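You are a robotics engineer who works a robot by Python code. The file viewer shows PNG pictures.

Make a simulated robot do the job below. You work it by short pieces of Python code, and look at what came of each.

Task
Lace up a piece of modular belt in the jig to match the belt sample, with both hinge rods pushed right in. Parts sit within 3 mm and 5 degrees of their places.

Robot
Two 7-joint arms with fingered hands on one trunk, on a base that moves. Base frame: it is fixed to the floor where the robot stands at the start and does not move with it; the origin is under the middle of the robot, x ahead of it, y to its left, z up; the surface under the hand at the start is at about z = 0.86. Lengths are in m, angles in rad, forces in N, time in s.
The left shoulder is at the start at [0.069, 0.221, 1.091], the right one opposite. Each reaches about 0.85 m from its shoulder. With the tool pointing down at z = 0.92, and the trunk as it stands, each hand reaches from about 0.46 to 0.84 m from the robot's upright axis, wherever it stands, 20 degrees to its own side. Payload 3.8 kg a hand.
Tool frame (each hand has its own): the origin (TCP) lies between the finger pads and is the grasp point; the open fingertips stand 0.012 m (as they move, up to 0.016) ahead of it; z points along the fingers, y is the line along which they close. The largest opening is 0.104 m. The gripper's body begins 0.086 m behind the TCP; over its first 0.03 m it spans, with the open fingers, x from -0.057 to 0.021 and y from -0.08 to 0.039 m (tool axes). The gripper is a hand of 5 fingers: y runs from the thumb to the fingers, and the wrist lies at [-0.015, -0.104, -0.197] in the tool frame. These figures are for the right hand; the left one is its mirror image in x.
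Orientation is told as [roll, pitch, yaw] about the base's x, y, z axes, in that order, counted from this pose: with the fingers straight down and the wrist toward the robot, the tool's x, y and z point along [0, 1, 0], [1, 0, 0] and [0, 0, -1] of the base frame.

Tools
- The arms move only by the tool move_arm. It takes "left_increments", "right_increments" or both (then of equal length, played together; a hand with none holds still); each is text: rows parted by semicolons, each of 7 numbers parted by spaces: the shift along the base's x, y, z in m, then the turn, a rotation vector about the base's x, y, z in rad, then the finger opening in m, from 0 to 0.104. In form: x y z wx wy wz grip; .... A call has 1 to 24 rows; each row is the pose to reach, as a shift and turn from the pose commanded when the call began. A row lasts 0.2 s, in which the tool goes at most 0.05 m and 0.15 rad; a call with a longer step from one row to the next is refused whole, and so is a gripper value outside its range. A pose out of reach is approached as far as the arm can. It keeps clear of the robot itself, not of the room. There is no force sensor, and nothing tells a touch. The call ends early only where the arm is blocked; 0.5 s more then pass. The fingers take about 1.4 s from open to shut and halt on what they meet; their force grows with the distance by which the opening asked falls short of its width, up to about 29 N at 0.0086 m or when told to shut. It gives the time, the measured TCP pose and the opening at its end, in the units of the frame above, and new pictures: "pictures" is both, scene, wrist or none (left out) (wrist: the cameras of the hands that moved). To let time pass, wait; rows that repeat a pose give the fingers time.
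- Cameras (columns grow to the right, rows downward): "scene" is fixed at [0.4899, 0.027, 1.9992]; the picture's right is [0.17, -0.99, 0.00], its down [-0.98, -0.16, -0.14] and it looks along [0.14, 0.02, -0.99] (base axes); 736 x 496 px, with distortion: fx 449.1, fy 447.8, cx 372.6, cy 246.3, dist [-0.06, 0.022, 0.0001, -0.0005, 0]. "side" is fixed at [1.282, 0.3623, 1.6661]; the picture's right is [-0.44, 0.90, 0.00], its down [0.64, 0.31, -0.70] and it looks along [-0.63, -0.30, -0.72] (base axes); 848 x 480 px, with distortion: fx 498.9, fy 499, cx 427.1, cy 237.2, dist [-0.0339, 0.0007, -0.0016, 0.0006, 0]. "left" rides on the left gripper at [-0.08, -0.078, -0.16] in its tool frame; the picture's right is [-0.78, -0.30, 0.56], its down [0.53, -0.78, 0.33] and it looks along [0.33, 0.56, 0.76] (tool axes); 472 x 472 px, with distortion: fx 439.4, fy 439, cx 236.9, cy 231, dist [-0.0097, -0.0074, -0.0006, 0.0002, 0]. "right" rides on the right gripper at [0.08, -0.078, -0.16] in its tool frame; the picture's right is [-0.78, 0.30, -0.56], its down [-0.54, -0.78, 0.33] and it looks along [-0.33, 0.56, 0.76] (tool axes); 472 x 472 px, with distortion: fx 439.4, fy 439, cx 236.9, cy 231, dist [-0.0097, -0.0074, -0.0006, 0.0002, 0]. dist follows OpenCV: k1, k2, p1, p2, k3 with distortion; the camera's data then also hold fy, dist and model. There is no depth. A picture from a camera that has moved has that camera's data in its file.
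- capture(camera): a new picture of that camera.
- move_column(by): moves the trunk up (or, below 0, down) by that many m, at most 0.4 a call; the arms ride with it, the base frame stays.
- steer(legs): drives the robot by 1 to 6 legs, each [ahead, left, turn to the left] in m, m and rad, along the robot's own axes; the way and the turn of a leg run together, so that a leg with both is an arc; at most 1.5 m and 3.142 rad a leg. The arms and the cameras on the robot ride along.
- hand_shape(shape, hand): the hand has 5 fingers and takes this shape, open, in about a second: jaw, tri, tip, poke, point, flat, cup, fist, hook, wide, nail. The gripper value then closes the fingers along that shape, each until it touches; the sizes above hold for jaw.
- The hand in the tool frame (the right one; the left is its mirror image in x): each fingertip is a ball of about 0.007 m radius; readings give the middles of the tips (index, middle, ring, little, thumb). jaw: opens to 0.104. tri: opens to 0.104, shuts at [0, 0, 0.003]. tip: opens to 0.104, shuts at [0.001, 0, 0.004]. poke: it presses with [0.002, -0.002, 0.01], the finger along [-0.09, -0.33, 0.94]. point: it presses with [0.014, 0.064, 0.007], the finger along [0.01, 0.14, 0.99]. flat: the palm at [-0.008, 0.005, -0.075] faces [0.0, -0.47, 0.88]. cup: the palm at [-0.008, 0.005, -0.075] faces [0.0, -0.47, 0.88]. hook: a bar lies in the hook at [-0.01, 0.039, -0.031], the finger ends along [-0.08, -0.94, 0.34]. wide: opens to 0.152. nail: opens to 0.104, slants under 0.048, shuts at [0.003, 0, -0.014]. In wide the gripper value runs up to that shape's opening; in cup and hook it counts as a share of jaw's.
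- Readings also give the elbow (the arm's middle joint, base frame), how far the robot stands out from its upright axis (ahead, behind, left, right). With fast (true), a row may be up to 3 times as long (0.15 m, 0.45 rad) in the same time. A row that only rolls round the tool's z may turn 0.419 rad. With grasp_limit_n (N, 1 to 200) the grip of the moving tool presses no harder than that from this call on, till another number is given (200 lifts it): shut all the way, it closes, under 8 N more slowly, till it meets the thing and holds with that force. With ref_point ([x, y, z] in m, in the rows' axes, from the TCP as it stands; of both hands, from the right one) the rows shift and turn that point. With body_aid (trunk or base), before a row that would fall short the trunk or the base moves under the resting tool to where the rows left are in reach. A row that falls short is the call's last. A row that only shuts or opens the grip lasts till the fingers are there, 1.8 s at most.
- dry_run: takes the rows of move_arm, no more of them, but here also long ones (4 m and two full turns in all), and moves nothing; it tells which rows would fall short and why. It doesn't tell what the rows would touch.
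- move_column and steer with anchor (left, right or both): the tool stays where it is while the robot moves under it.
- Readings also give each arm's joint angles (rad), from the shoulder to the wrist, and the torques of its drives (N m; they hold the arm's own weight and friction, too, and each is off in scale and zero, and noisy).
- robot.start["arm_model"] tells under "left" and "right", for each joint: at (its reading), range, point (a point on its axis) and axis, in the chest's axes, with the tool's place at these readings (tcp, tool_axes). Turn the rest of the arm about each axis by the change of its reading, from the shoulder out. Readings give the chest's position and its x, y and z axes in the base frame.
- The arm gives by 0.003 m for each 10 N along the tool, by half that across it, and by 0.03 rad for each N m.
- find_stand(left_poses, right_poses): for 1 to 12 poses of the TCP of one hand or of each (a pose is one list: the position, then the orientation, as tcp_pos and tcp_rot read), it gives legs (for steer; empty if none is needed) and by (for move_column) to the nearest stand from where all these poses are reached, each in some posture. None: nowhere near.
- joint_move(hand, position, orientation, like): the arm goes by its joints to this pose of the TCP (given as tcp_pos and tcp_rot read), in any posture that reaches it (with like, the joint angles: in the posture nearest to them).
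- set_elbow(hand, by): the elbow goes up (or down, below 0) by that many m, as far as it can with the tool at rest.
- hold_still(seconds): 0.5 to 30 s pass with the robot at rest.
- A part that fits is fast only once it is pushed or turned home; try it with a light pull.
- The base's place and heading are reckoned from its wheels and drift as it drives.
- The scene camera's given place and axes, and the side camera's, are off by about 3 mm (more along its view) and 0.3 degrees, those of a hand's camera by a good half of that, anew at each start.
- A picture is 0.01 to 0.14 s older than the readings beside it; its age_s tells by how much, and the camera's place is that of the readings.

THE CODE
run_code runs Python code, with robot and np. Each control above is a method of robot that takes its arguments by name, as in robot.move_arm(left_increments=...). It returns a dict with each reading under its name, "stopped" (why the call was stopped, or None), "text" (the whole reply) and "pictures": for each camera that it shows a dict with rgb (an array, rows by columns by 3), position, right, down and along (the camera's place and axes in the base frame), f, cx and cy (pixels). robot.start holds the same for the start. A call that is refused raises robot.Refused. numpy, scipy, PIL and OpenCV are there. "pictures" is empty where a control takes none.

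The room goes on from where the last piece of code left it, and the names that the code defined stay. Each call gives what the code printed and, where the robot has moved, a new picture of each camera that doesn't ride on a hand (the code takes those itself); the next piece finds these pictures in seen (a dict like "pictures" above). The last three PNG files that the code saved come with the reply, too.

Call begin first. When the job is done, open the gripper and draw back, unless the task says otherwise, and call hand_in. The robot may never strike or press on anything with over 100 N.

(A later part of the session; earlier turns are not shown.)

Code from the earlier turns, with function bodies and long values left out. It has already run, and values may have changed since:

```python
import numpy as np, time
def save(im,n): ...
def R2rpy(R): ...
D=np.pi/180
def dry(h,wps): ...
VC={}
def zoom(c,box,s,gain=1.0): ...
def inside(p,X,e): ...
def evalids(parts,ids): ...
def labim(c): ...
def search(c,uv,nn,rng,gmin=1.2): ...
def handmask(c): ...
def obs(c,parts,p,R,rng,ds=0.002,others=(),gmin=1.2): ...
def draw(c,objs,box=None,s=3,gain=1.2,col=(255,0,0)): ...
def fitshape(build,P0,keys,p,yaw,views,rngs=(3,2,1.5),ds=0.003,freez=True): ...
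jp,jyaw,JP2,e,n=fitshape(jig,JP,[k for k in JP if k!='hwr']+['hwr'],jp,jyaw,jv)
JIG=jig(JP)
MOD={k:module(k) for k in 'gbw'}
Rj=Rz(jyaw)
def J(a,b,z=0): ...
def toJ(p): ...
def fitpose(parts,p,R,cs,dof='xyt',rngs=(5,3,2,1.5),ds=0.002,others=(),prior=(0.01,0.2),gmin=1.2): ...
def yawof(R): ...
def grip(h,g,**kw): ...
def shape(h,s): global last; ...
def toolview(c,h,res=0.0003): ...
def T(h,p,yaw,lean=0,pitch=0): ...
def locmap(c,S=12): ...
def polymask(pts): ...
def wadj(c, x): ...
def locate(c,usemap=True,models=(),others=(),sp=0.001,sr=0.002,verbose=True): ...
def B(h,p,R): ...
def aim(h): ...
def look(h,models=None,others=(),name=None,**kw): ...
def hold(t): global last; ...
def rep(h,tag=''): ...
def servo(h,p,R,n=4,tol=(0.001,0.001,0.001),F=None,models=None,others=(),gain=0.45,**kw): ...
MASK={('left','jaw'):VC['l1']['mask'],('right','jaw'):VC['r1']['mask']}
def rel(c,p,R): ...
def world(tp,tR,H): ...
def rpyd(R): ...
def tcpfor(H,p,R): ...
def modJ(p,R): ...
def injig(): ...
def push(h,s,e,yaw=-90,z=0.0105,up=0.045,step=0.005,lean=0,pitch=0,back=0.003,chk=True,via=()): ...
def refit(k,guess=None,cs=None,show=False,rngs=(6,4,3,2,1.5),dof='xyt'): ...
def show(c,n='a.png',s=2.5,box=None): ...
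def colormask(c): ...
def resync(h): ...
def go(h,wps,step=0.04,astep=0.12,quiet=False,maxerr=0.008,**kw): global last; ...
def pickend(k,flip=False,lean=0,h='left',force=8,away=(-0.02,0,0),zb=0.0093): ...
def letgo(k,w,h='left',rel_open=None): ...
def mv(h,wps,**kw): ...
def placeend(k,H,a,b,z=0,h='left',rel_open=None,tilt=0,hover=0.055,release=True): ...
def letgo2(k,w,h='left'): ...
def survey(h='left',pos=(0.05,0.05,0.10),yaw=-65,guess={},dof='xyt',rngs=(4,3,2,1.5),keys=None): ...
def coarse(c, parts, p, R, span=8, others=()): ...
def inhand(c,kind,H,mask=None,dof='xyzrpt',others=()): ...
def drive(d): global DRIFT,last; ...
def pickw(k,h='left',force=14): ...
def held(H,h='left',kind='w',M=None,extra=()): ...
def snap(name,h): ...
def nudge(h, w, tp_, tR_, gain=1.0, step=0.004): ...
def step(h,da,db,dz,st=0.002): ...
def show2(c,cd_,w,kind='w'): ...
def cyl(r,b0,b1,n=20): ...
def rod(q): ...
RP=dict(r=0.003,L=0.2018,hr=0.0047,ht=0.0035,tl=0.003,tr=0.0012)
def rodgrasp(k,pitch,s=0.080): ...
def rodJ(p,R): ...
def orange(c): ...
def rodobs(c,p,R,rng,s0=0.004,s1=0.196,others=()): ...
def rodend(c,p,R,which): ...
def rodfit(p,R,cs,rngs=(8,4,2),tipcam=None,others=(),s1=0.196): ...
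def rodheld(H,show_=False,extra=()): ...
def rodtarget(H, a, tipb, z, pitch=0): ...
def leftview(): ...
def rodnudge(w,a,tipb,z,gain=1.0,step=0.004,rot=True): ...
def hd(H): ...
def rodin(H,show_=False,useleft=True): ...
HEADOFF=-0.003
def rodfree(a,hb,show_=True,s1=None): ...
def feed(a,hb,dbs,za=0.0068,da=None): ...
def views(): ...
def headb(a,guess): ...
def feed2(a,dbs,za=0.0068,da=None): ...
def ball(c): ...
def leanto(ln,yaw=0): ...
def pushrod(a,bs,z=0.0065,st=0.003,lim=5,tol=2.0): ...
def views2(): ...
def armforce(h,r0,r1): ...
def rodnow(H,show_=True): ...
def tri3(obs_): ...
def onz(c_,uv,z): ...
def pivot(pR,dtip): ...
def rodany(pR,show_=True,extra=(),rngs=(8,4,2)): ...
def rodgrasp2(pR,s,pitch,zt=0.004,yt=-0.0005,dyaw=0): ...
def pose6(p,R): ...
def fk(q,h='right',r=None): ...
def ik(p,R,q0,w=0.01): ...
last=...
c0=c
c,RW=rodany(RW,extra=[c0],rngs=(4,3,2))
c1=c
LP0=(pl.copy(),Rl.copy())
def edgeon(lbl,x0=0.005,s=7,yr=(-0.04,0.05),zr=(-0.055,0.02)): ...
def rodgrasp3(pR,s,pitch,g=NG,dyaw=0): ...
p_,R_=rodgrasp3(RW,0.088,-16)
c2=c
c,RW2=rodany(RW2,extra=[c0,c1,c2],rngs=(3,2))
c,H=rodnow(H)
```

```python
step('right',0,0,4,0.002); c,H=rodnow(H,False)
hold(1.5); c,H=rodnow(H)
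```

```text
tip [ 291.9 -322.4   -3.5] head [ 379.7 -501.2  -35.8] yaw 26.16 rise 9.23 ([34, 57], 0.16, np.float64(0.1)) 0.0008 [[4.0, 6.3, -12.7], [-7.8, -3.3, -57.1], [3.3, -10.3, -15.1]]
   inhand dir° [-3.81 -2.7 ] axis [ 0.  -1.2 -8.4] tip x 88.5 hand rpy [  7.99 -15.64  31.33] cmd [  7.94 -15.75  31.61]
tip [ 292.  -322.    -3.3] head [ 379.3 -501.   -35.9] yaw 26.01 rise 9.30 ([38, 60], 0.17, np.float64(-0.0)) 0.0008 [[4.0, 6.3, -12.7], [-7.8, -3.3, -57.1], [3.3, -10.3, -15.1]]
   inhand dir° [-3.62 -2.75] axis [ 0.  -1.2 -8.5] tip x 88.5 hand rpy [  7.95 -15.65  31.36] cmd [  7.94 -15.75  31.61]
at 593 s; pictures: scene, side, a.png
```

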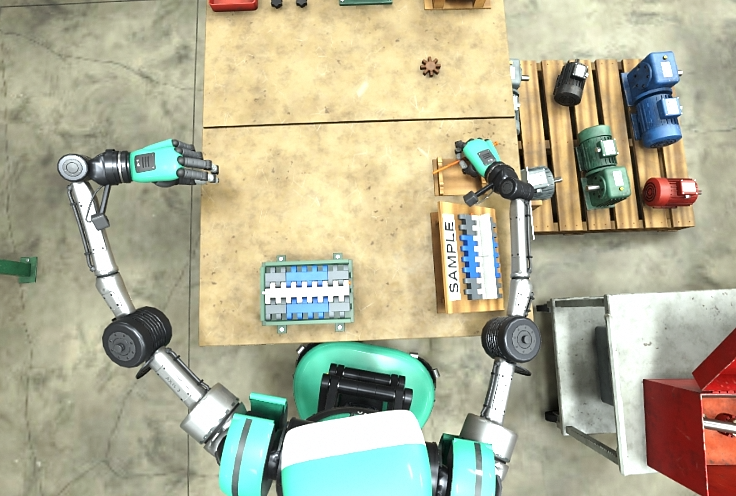

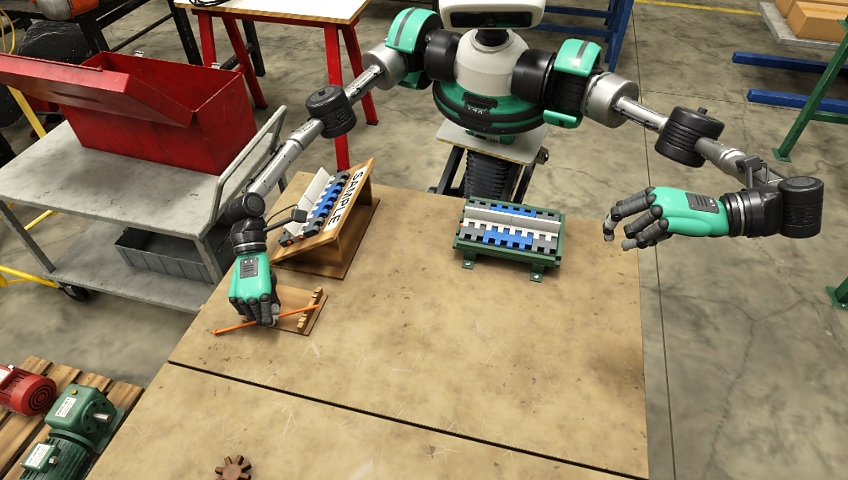

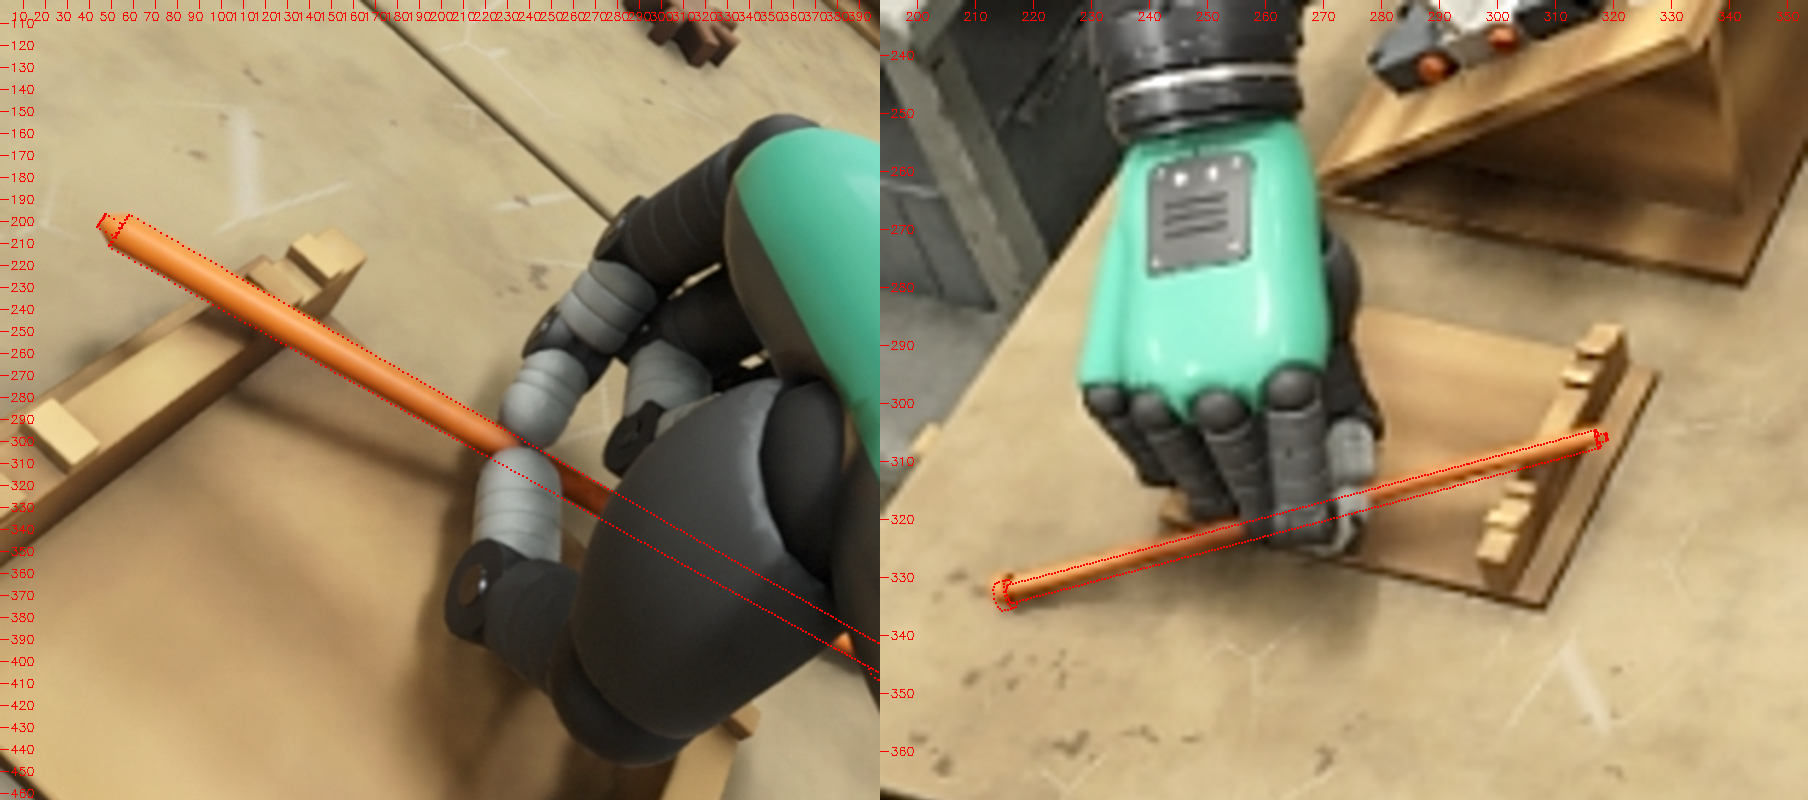

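```python
step('right',0,0,4,0.002); c,H=rodnow(H,False)
step('right',0,0,4,0.002); c,H=rodnow(H,False)
hold(1.5); c,H=rodnow(H)
```

```text
tip [ 291.2 -323.2    2.6] head [ 378.7 -501.1  -35. ] yaw 26.21 rise 10.75 ([42, 61], 0.14, np.float64(0.1)) 0.0008 [[4.0, 6.3, -12.7], [-7.8, -3.3, -57.1], [3.3, -10.3, -15.1]]
   inhand dir° [-3.41 -4.23] axis [ 0.  -1.3 -8.4] tip x 88.5 hand rpy [  7.93 -15.65  31.34] cmd [  7.94 -15.75  31.61]
tip [ 291.  -322.     6.6] head [ 378.  -500.2  -30.6] yaw 26.02 rise 10.62 ([42, 59], 0.16, np.float64(-0.0)) 0.0008 [[4.0, 6.3, -12.7], [-7.8, -3.3, -57.1], [3.3, -10.3, -15.1]]
   inhand dir° [-3.22 -4.03] axis [ 0.  -1.3 -8.4] tip x 88.5 hand rpy [  7.94 -15.66  31.4 ] cmd [  7.94 -15.75  31.61]
tip [ 290.9 -322.5    6.8] head [ 377.8 -500.8  -30.4] yaw 26.00 rise 10.63 ([43, 59], 0.16, np.float64(-0.0)) 0.0008 [[4.0, 6.3, -12.7], [-7.8, -3.3, -57.1], [3.3, -10.3, -15.1]]
   inhand dir° [-3.22 -3.99] axis [ 0.  -1.3 -8.4] tip x 88.5 hand rpy [  7.99 -15.65  31.37] cmd [  7.94 -15.75  31.61]
at 596 s; pictures: scene, side, a.png
```

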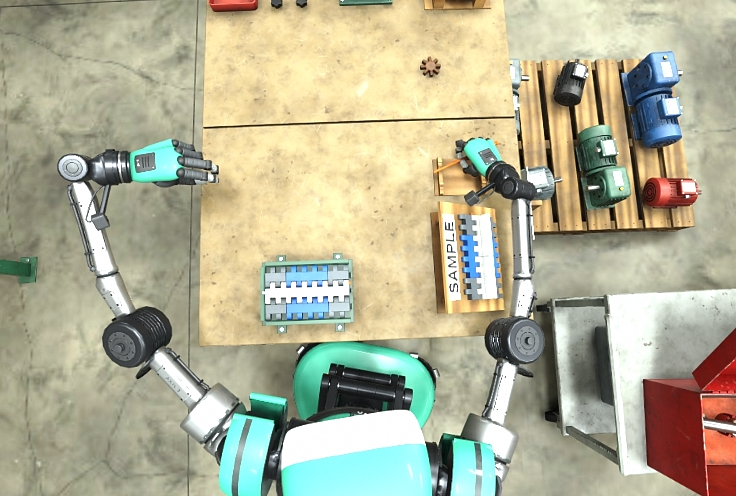

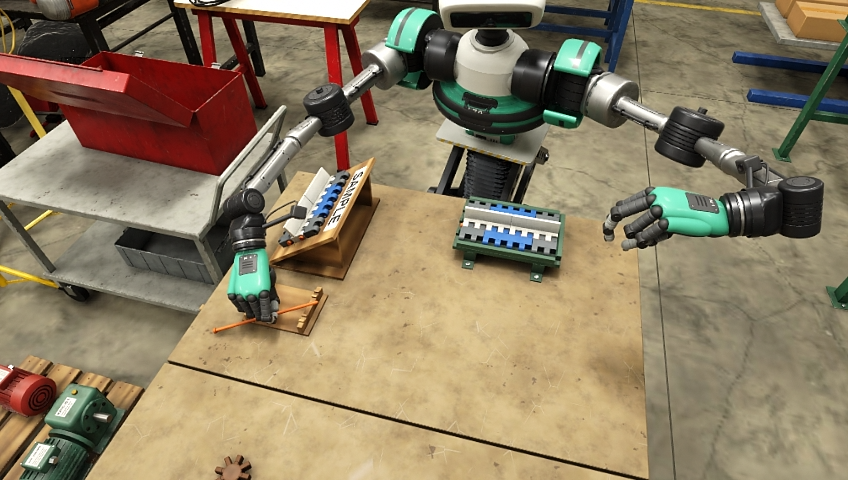

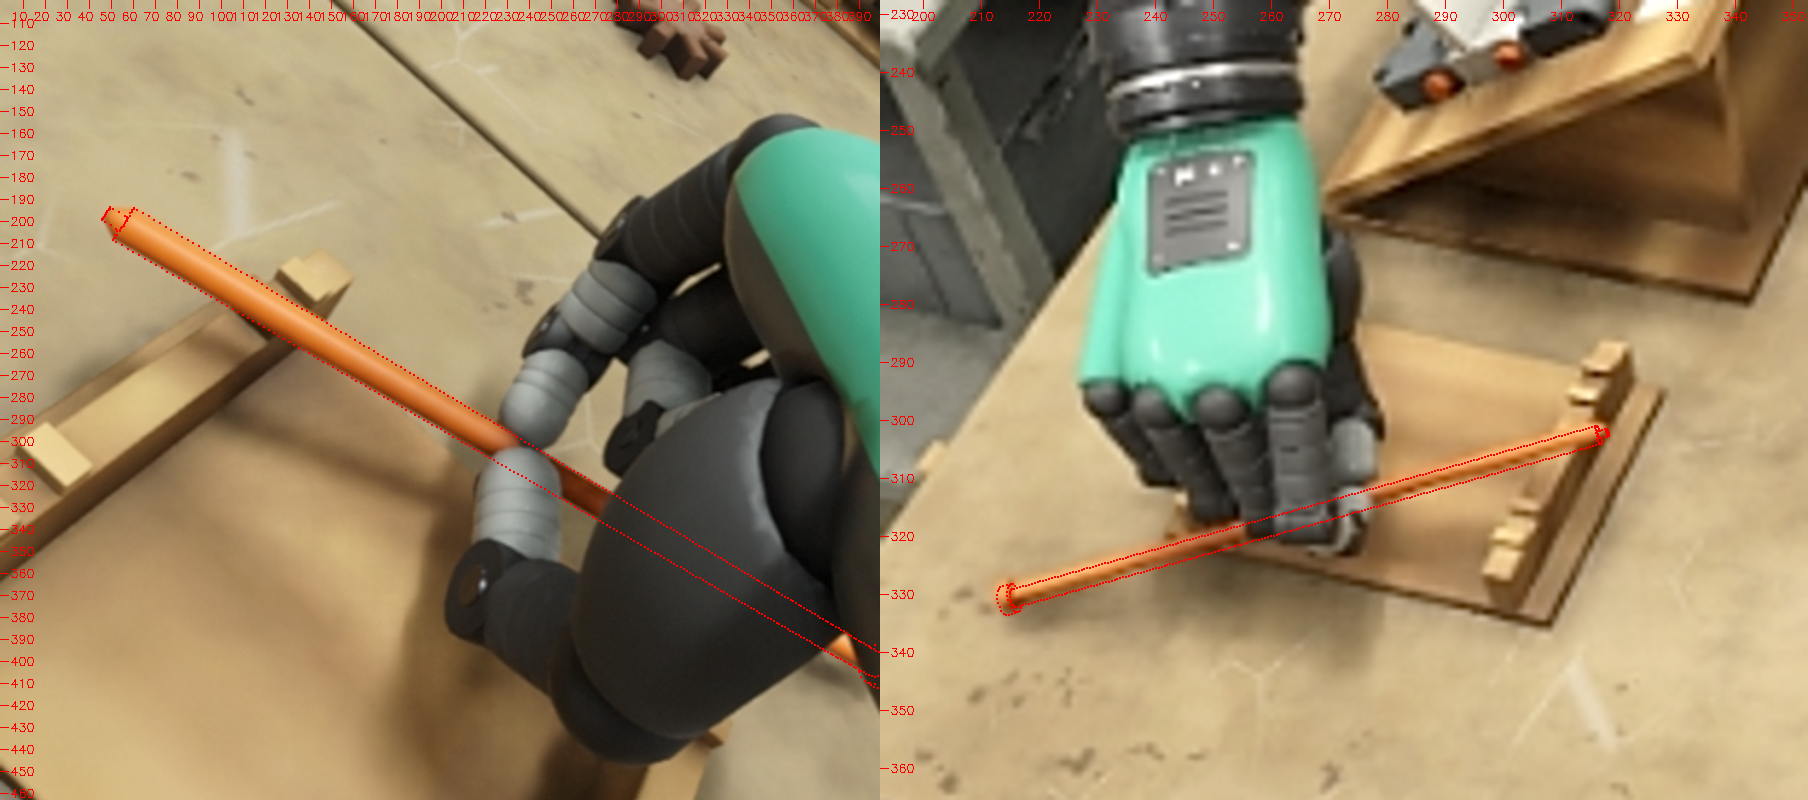

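```python
mv('left',[(LP0[0]+[0.03,0.03,0.06],LP0[1],None),(LP0[0],LP0[1],None,0.02)]); print(last['left_elbow'])
c,H=rodnow(H,False)
step('right',0,0,45,0.006); c,H=rodnow(H)
W1=rodtarget(H,0.30,-0.20,0.04,-10); W2=rodtarget(H,0.22,-0.095,0.07,-3); W3=rodtarget(H,-0.0192,-0.095,0.07,0); W4=rodtarget(H,-0.0192,-0.107,0.007,0); W5=rodtarget(H,-0.0192,-0.04,0.007,0)
for w in (W1,W2,W3,W4,W5): print(np.round(toJ(w[0])*1000),np.round(R2rpy(w[1])/D,1))
print(dry('right',[w+(None,) for w in (W1,W2,W3,W4,W5)]).split('\n')[0])
```

```text
left p [0.5528 0.2798 1.017 ] rpy° [  0.2   0.2 -73.2] err mm [ 1.7  5.  -1.7] ° [ 0.27 -0.1   0.03] open 0.0237 q [1.927, 1.48, -1.382, 1.965, 2.152, -1.401, -0.733] t 598.2
[0.2508, 0.5086, 1.1118]
tip [ 289.4 -322.7    8.1] head [ 378.3 -499.3  -32.3] yaw 26.74 rise 11.54 ([42, 60], 0.14, np.float64(0.4)) 0.0 [[4.3, 5.7, -13.8], [-7.8, -3.3, -57.1], [2.6, -11.9, -14.7]]
   inhand dir° [-3.66 -5.07] axis [ 0.  -1.5 -7.9] tip x 88.7 hand rpy [  7.99 -15.66  31.36] cmd [  7.94 -15.75  31.61]
tip [ 290.1 -323.9   54. ] head [ 378.3 -500.8   13.3] yaw 26.51 rise 11.66 ([34, 74], 0.14, np.float64(0.1)) 0.0 [[4.1, 4.4, -14.1], [-7.8, -3.3, -57.1], [2.6, -11.9, -14.7]]
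   inhand dir° [-3.42 -5.13] axis [ 0.  -1.8 -8.3] tip x 88.8 hand rpy [  7.97 -15.64  31.36] cmd [  7.94 -15.75  31.61]
[ 303. -290.   32.] [ -4.5 -10.1   8.3]
[ 222. -185.   62.] [-4.9 -3.1  8.4]
[ -17. -185.   62.] [-5.1 -0.2  8.4]
[ -17. -197.   -1.] [-5.1 -0.2  8.4]
[ -17. -130.   -1.] [-5.1 -0.2  8.4]
every row is in reach
at 600 s; pictures: scene, side, a.png
```

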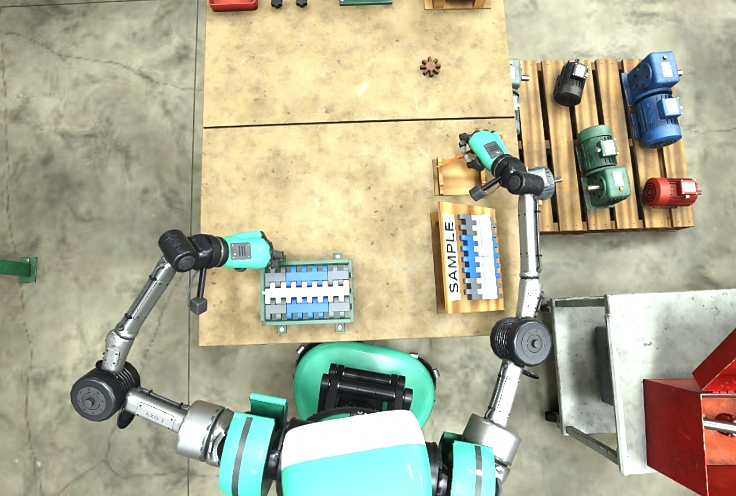

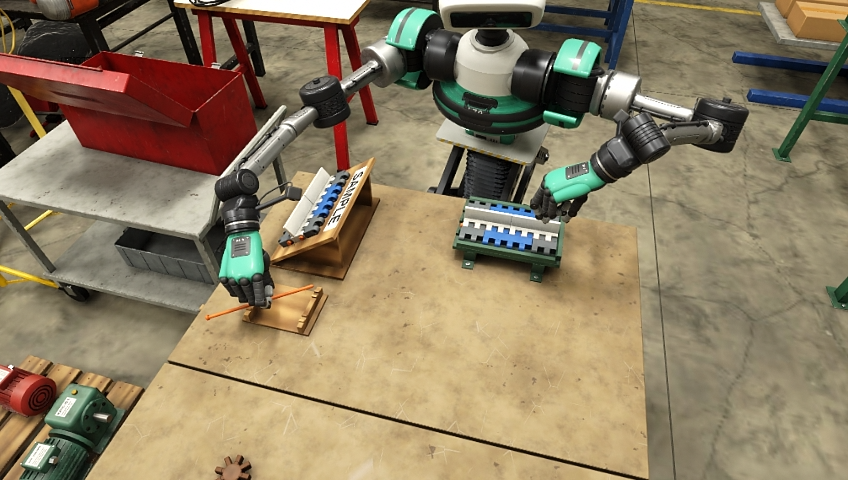

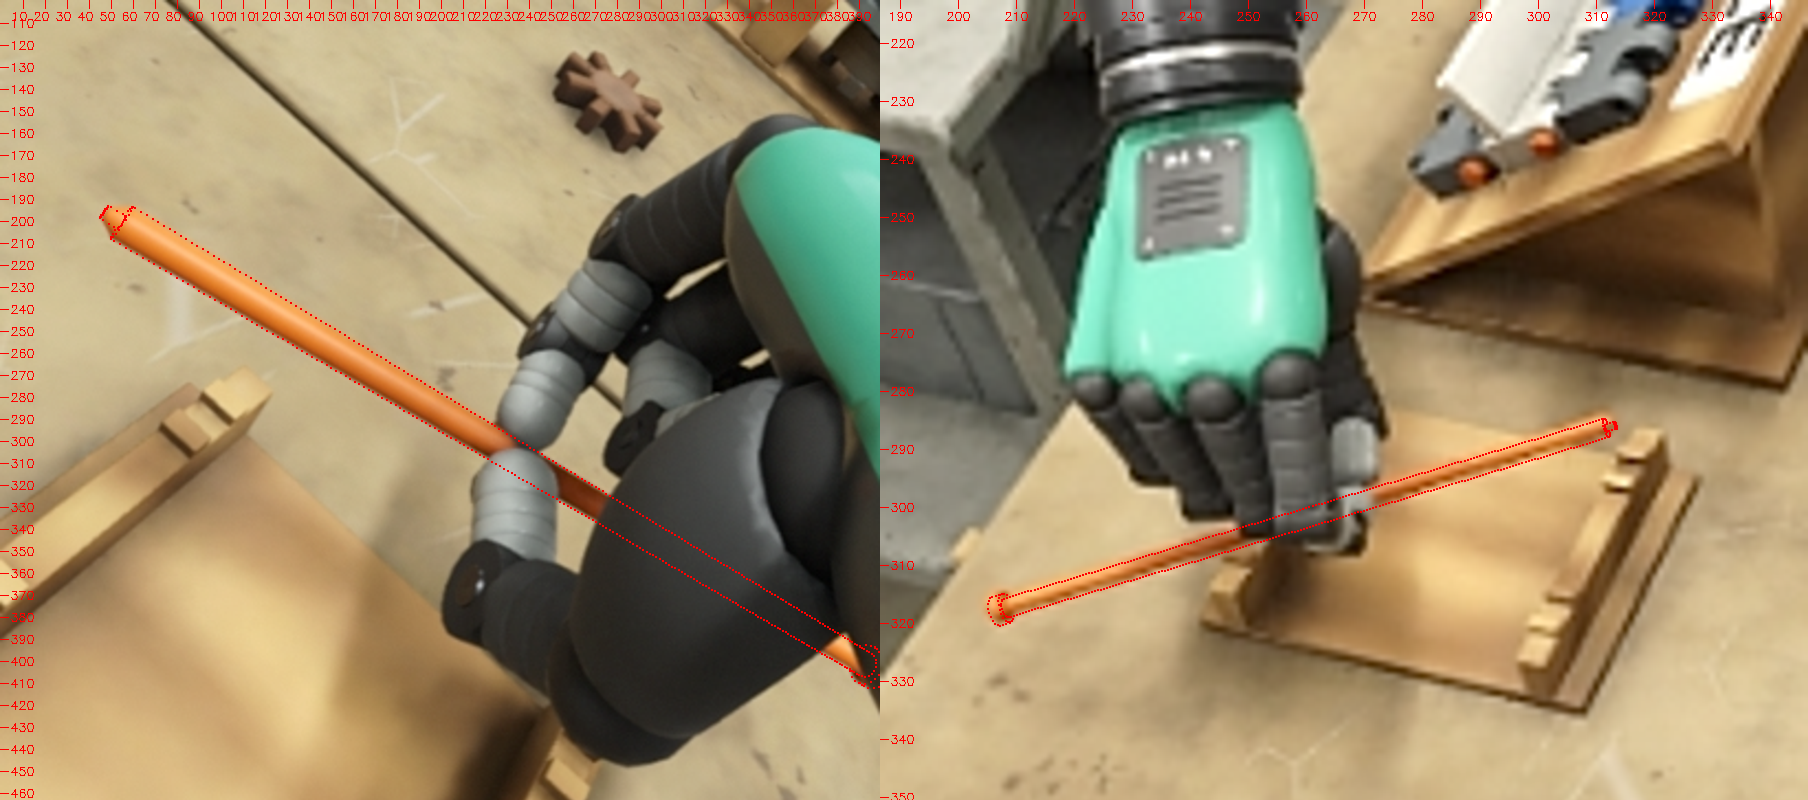

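```python
mv('right',[W1+(None,0.02),W2+(None,0.025)],astep=0.06); print(last['right_elbow'])
c,H=rodnow(H,False)
assert abs(H[1][2,1])<0.15 and last['right_elbow'][2]>1.06
W3=rodtarget(H,-0.0192,-0.095,0.07,0)
mv('right',[W3+(None,0.025)],astep=0.06); print(last['right_elbow'])
c,H,w=rodheld(H,True,extra=[leftview()]); hd(H)
save(zoom(VC['s'],(240,200,480,350),5),'b.png')
```

```text
right p [0.7659 0.0492 0.9606] rpy° [-5.2 -3.1  8.5] err mm [ 0.2  0.3 -0.1] ° [ 0.09  0.1  -0.04] open 0.0 q [1.998, 0.18, -1.735, 1.316, 1.169, -1.208, 1.072] t 603.7
[0.4789, -0.2455, 1.1651]
tip [218.5 -95.4  68.9] head [ 224.4 -297.1   71.6] yaw 1.69 rise -0.79 ([46, 64], 0.1, np.float64(-0.2)) 0.0 [[3.2, 5.3, -13.1], [-7.8, -3.3, -57.1], [2.3, -9.9, -14.9]]
   inhand dir° [-5.04 -4.63] axis [ 0.  -1.5 -8.4] tip x 88.5 hand rpy [-5.17 -3.15  8.48] cmd [-5.26 -3.18  8.58]
right p [0.5297 0.0009 0.9585] rpy° [-4.8 -0.3  7. ] err mm [-1.2  0.8 -2. ] ° [ 0.19 -0.02  0.03] open 0.0 q [2.142, 0.504, -1.674, 2.267, 1.225, -1.538, 1.63] t 606.3
[0.4441, -0.3381, 1.1974]
col  tip [-11.5 -94.2  67.4] head [ -29.3 -295.2   71.5] yaw -5.04 rise -1.15 ([47, 46, 14], 0.08, np.float64(0.9))
edge tip [-11.5 -94.2  67.4] head [ -29.4 -295.2   72.1] yaw -5.07 rise -1.32 (0.24, 768, 0.89) corr [ 0.3 -0.8  0.3]
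   inhand dir° [ 0.24 -3.4 ] axis [ 0.  -2.2 -8.9] tip x 89.3 hand rpy [-4.73 -0.31  6.99] cmd [-4.94 -0.24  6.96]
at 606 s; pictures: scene, side, a.png, b.png
```

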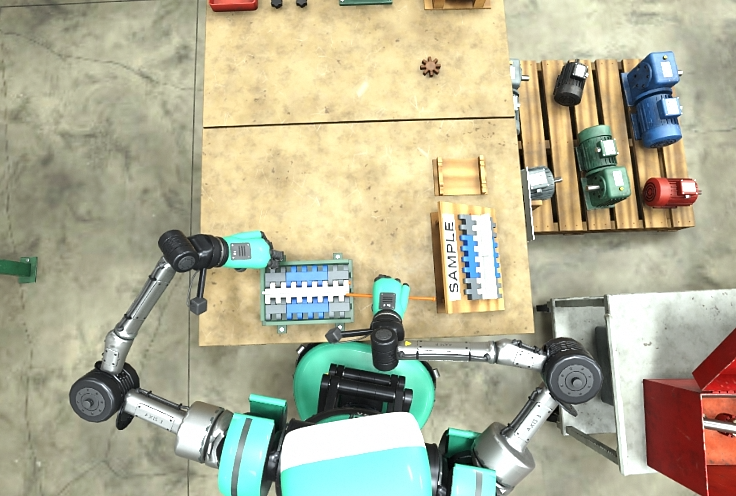

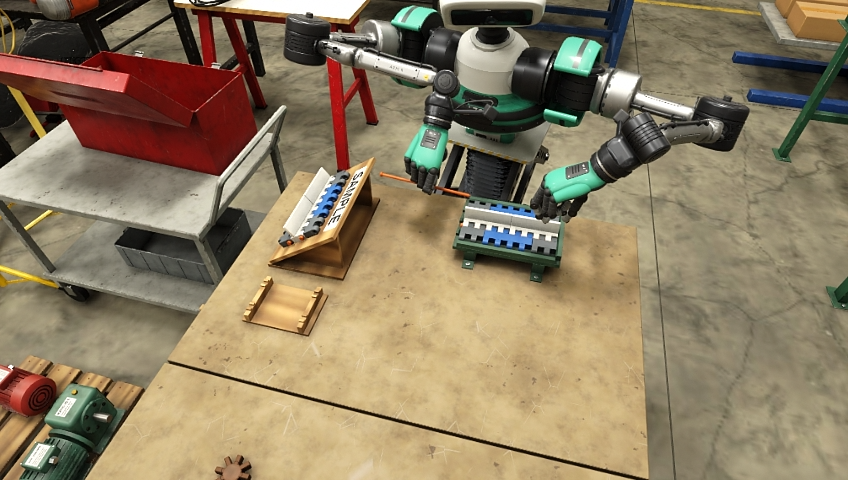

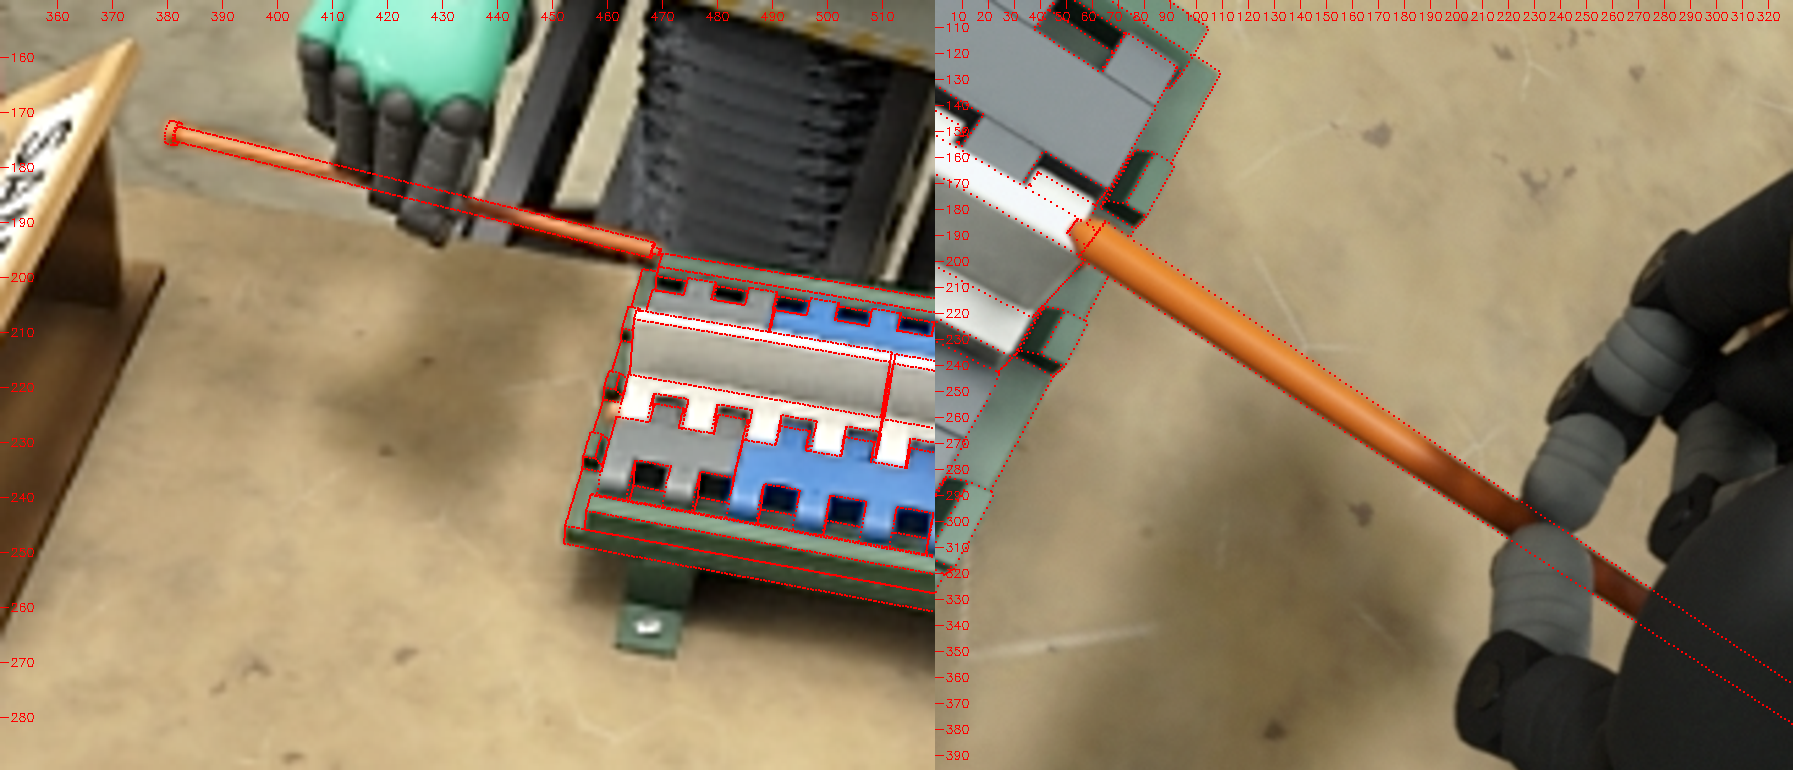

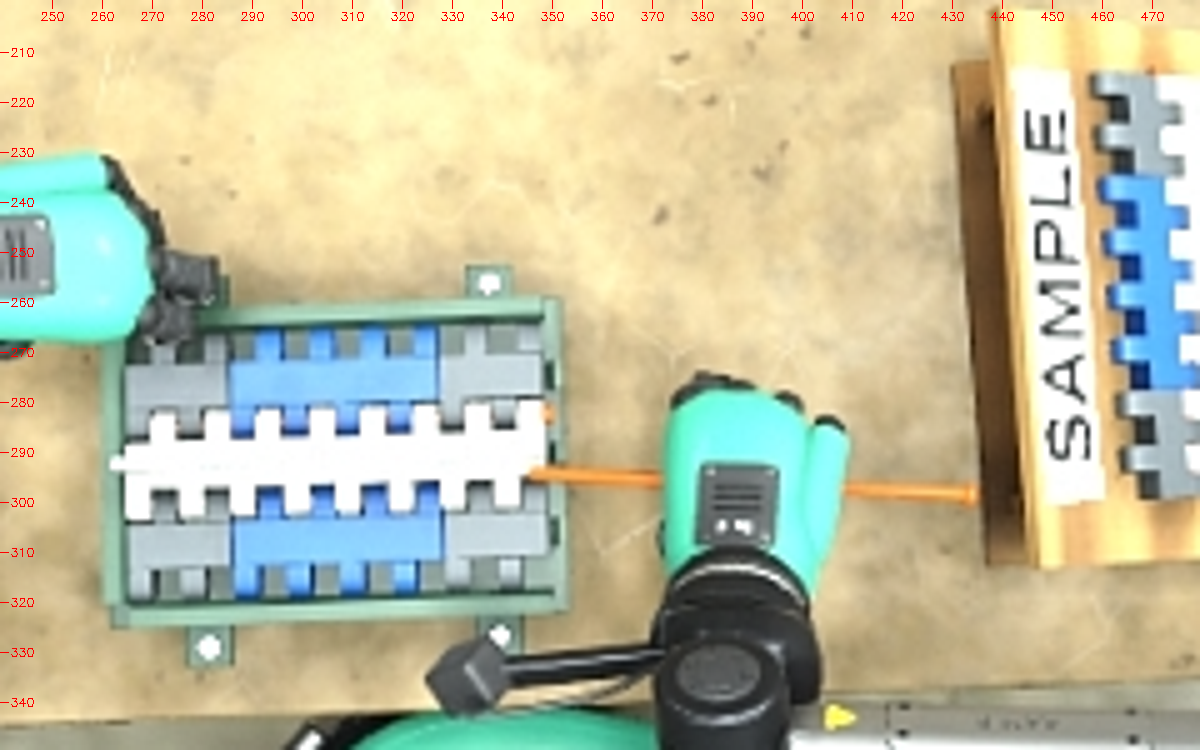

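```python
AH=-0.0193
rodnudge(w,AH,-0.107,0.055,step=0.004); c,H,w=rodheld(H,False,extra=[leftview()]); hd(H)
rodnudge(w,AH,-0.108,0.022,step=0.006); c,H,w=rodheld(H,True,extra=[leftview()]); hd(H)
cl=VC['left']
for k in ['g3','b1','g2','w1','w2']: refit(k,cs=[c,cl,VC['d']],rngs=(2,1.5))
print(last['right_elbow'])
```

```text
col  tip [ -19.2 -107.5   57.1] head [ -15.5 -309.3   54.8] yaw 1.06 rise 0.66 ([43, 61, 11], 0.09, np.float64(0.2))
edge tip [ -19.3 -107.5   57.4] head [ -15.6 -309.3   55.2] yaw 1.07 rise 0.63 (0.28, 786, 0.84) corr [-0.7 -0.1 -0.4]
   inhand dir° [-1.27 -4.4 ] axis [ 0.  -2.  -8.6] tip x 89.3 hand rpy [-3.78 -0.04 11.61] cmd [-3.62 -0.19 12.01]
col  tip [ -20.8 -108.    20.6] head [ -19.6 -309.8   21.6] yaw 0.35 rise -0.28 ([46, 74, 10], 0.08, np.float64(-0.0))
edge tip [ -20.9 -108.    20.6] head [ -19.7 -309.8   22.1] yaw 0.33 rise -0.42 (0.28, 851, 0.86) corr [ 1.3 -1.4  0.3]
   inhand dir° [-1.47 -3.78] axis [ 0.  -1.8 -8.4] tip x 89.4 hand rpy [-4.19 -0.26 10.67] cmd [-4.25 -0.19 10.95]
g3 a -38.3 b -76.0 z 0.0 rpy [0.   0.   1.01] (0.27, 358, 0.72)
b1 a -38.7 b -0.2 z 0.0 rpy [ 0.   0.  -0.1] (0.21, 539, 0.81)
g2 a -38.7 b 76.3 z 0.0 rpy [ 0.   0.  -0.5] (0.41, 181, 0.58)
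w1 a -0.1 b -50.2 z 0.0 rpy [0.   0.   0.19] (0.24, 1212, 0.78)
w2 a 0.2 b 51.2 z 0.0 rpy [0.  0.  0.1] (0.2, 1048, 0.85)
[0.4447, -0.3583, 1.1733]
at 609 s; pictures: scene, side, a.png
```

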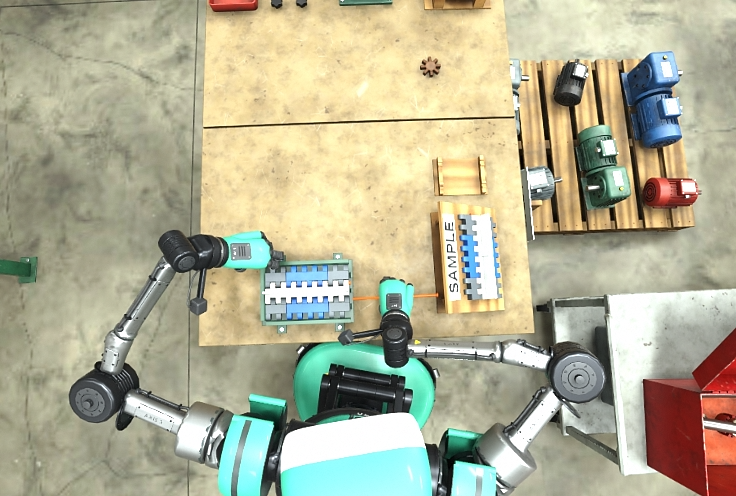

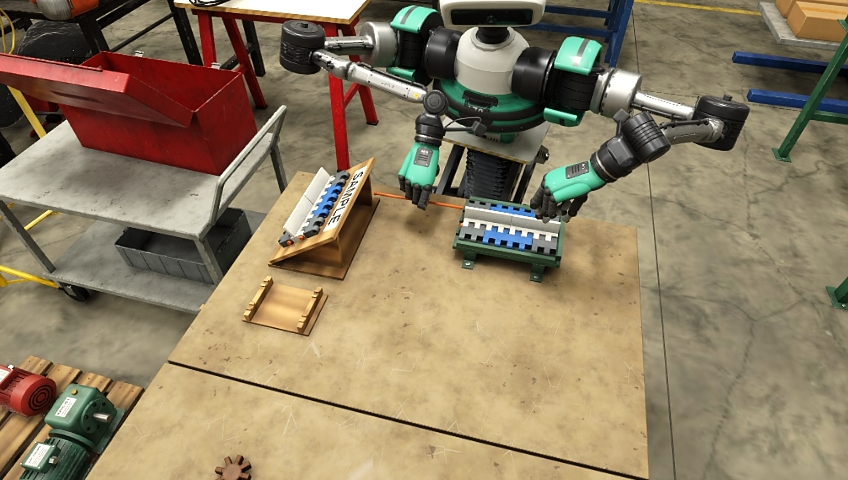

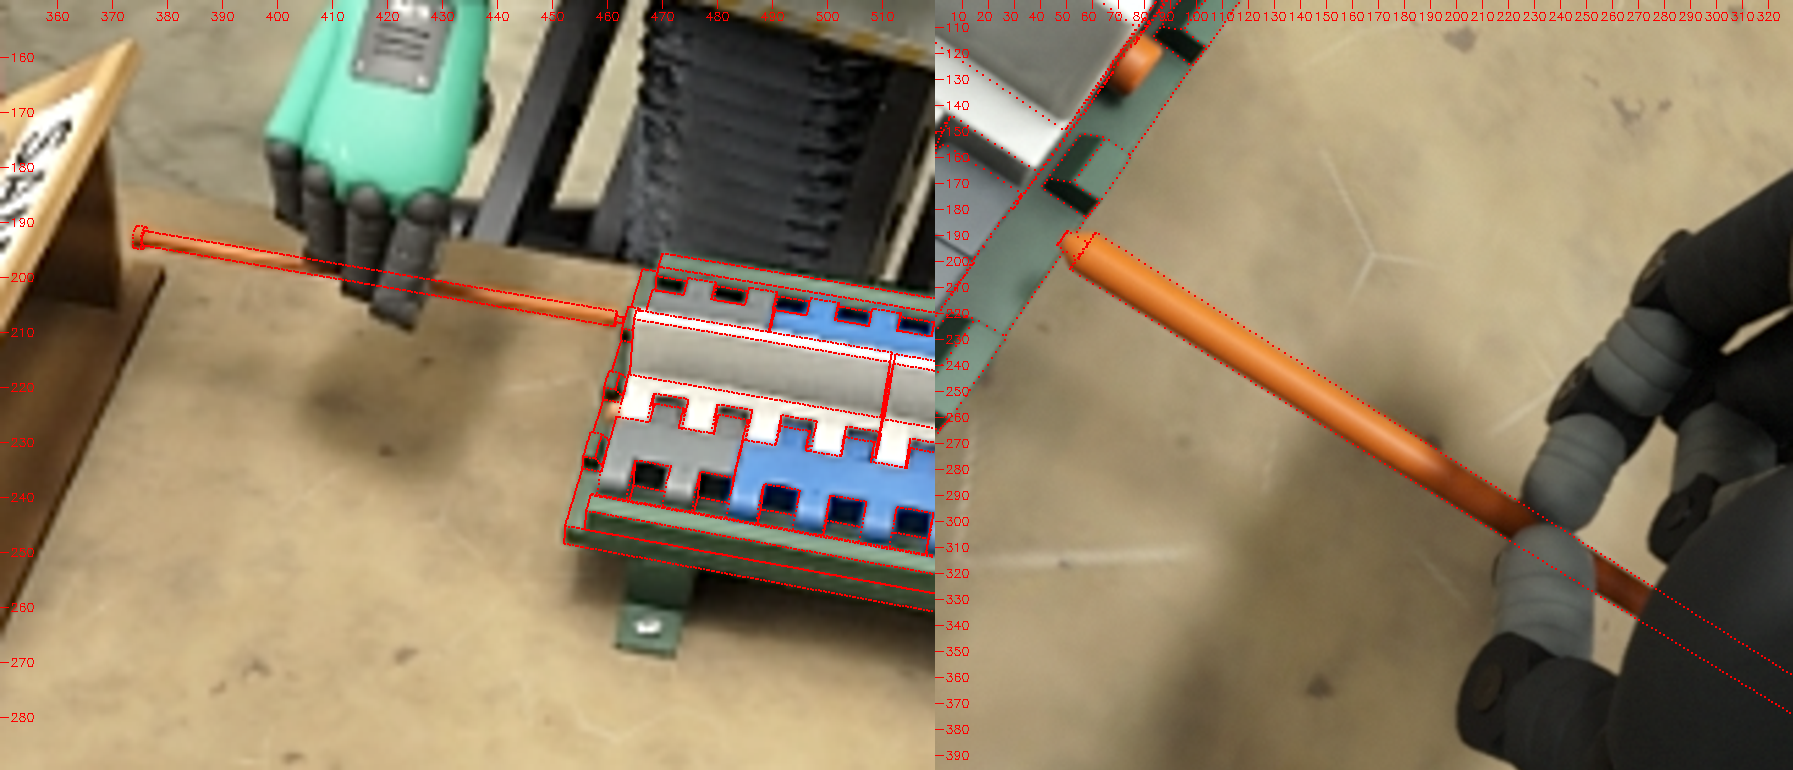

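```python
AH=-0.0190
rodnudge(w,AH,-0.107,0.0073,step=0.003); c,H,w=rodheld(H,False,extra=[leftview()])
for i in range(3):
    t=toJ(w[0]+w[1][:,1]*RP['L'])
    if abs(t[0]-AH)<0.0005 and abs(t[2]-0.007)<0.0005: break
    rodnudge(w,AH,-0.106,0.007,gain=0.6,step=0.002,rot=False); c,H,w=rodheld(H,False,extra=[leftview()])
hd(H)
save(np.hstack([zoom(c,(0,130,130,260),6.5),zoom(VC['left'],(280,30,410,160),6.5)]),'a.png')
```

```text
col  tip [ -22.4 -106.8    5. ] head [ -14.2 -308.4    7.8] yaw 2.32 rise -0.79 ([46, 75, 9], 0.12, np.float64(0.1))
edge tip [ -22.6 -106.8    5. ] head [ -14.4 -308.4    9.5] yaw 2.30 rise -1.28 (0.3, 820, 0.83) corr [ 0.4 -1.2  1.3]
col  tip [ -20.  -106.7    6.7] head [ -11.3 -308.3   11. ] yaw 2.45 rise -1.23 ([47, 75, 10], 0.1, np.float64(-0.0))
edge tip [ -20.2 -106.7    7.1] head [ -11.6 -308.3   12.3] yaw 2.45 rise -1.49 (0.31, 830, 0.84) corr [ 0.1 -0.3  0.2]
col  tip [ -19.4 -105.6    6. ] head [ -10.9 -307.1   10.4] yaw 2.43 rise -1.25 ([46, 75, 12], 0.11, np.float64(-0.0))
edge tip [ -19.6 -105.6    6. ] head [ -11.  -307.1   11.9] yaw 2.43 rise -1.68 (0.3, 812, 0.83) corr [-0.2 -0.5 -0.5]
col  tip [ -18.8 -106.3    6.5] head [ -10.2 -307.8   11. ] yaw 2.45 rise -1.28 ([46, 74, 12], 0.09, np.float64(-0.0))
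edge tip [ -19.1 -106.3    7.3] head [ -10.4 -307.8   12. ] yaw 2.48 rise -1.35 (0.3, 822, 0.8) corr [-0.7  0.2  0.1]
   inhand dir° [-4.   -2.38] axis [ 0.  -2.3 -8.8] tip x 89.3 hand rpy [-3.73 -0.2  10.29] cmd [-3.83 -0.19 10.61]
at 613 s; pictures: scene, side, a.png
```

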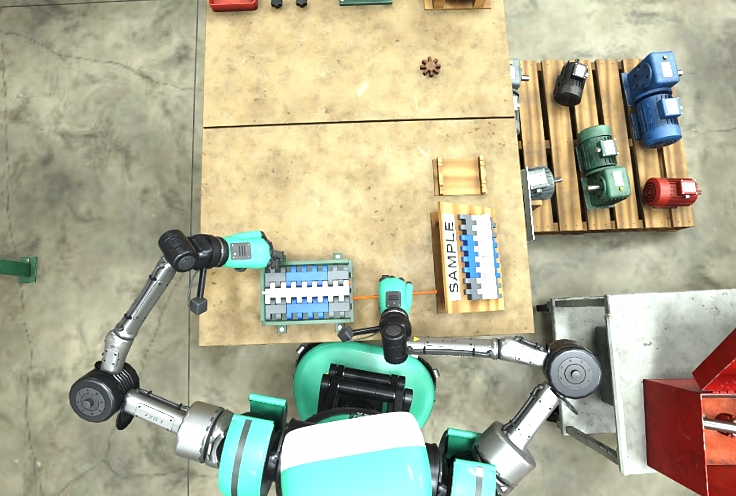

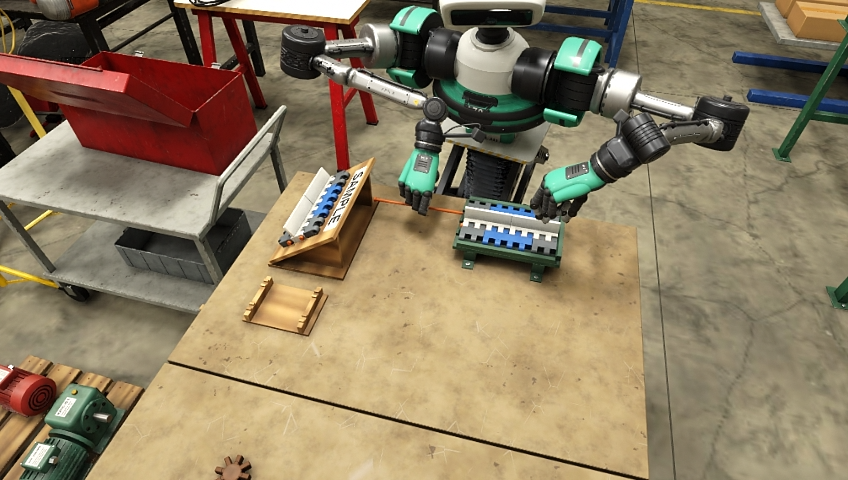

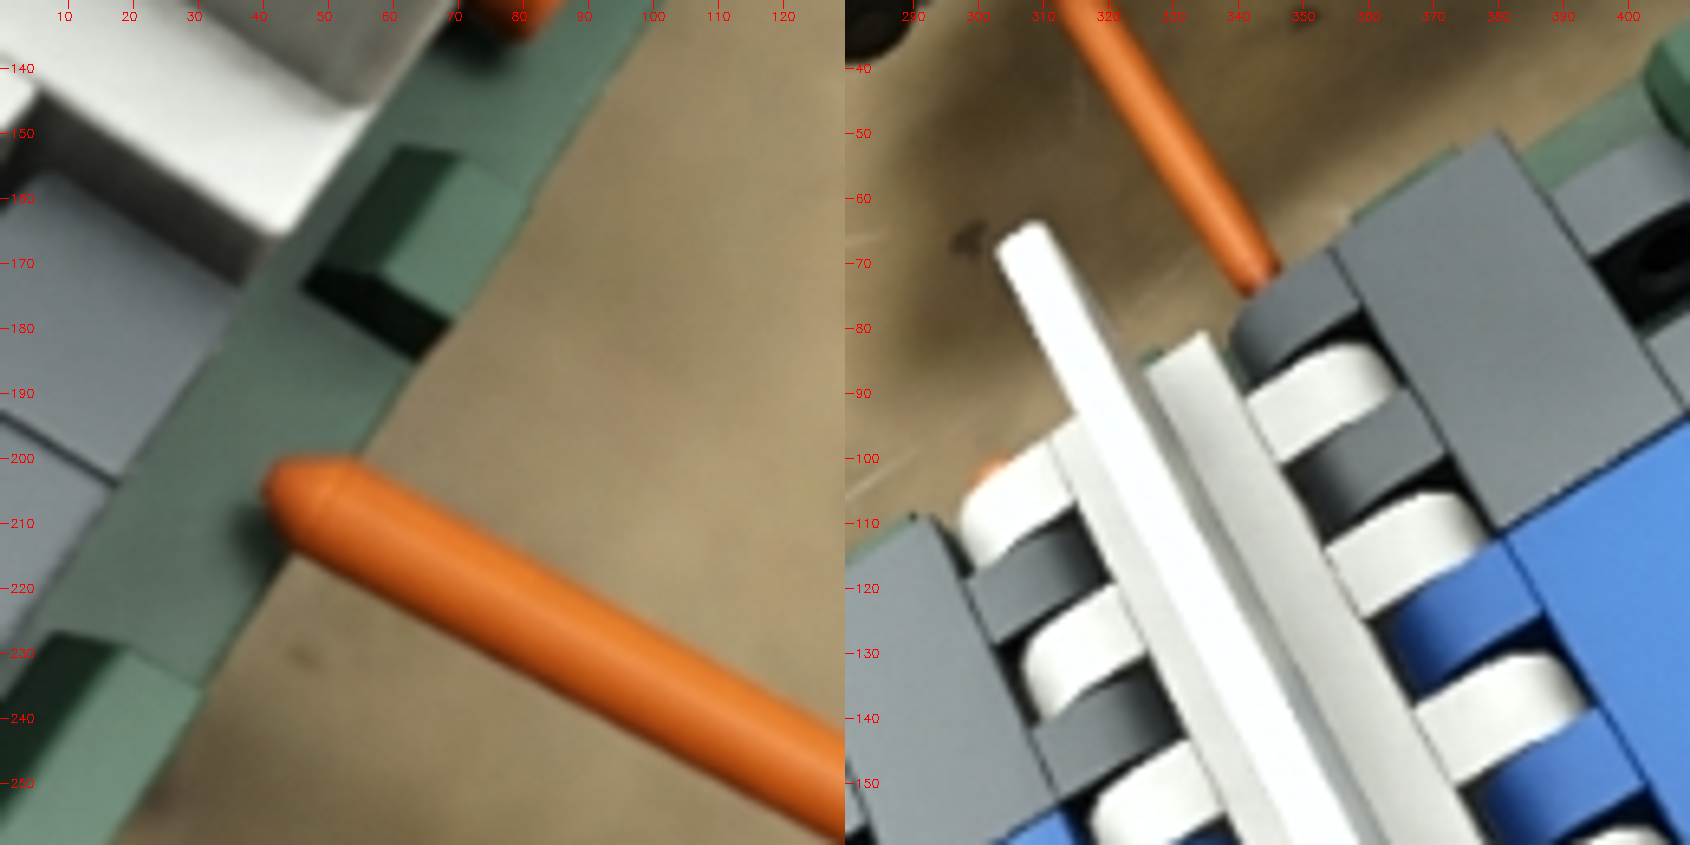

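```python
def rodin2(H,show_=True):
    oth=[(JIG,jp,Rj)]+injig(); cl=leftview()
    c=look('right',models=[(JIG,jp,Rj)],others=injig()+[(MOD['r'],)+world(*aim('right'),H)]); c['mask']=MASK['right','tri']; cd_=snap('d','side'); cs_=snap('s','scene')
    p,R=world(c['tp'],c['tR'],H); s1=min(0.196,-0.104-toJ(p)[1])
    p,R,e=rodfit(p,R,[c,cd_,cl],others=oth,rngs=(5,3,2),s1=s1)
    p2,R2,e2=fitpose([cyl(0.003,0.001,s1)],p,R,[c,cd_,cs_,cl],dof='xyzrt',rngs=(1.5,1.5,1.2),ds=0.0015,prior=(0.002,0.02),others=oth)
    p2=p2+R2[:,1]*((p-p2)@R2[:,1]); d=rodend(cd_,p2,R2,'head')
    at=lambda b: np.round(toJ(p2+R2[:,1]*(b-toJ(p2)[1]))*1000,1); pin=toJ(c['tp']+c['tR']@[0.003,-0.002,-0.0086])
    print(rodJ(p2,R2),'entry',at(-0.1016),'rod at pinch',at(pin[1]),'pinch',np.round(pin*1000,1),'head slip',None if d is None else round((d-HEADOFF)*1000,1))
    if show_:
        o=oth+[(MOD['r'],p2,R2)]
        save(np.hstack([draw(cd_,o,(350,150,520,290),5.5)[:770],zoom(c,(0,100,330,400),2.6)[:770]]),'a.png')
        save(zoom(cl,(250,0,472,300),3.2),'b.png')
    return c,rel(c,p2,R2),(p2,R2)
c,H,w=rodin2(H,False)
d=Rj.T@w[1][:,1]*9; step('right',d[0],d[1],d[2]*0.5,0.002)
c,H,w=rodin2(H)
```

```text
tip [ -19.1 -106.3    7.1] head [ -10.4 -307.8   12.2] yaw 2.49 rise -1.44 entry [ -19.3 -101.9    7. ] rod at pinch [ -15.4 -192.9    9.3] pinch [ -14.9 -192.7    9. ] head slip 2.9
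tip [-19.4 -96.6   6.9] head [ -10.5 -298.2   11.9] yaw 2.54 rise -1.42 entry [ -19.2 -101.9    7. ] rod at pinch [ -15.6 -183.2    9. ] pinch [ -15.2 -183.1    9.1] head slip -1.5
at 614 s; pictures: scene, side, a.png, b.png
```

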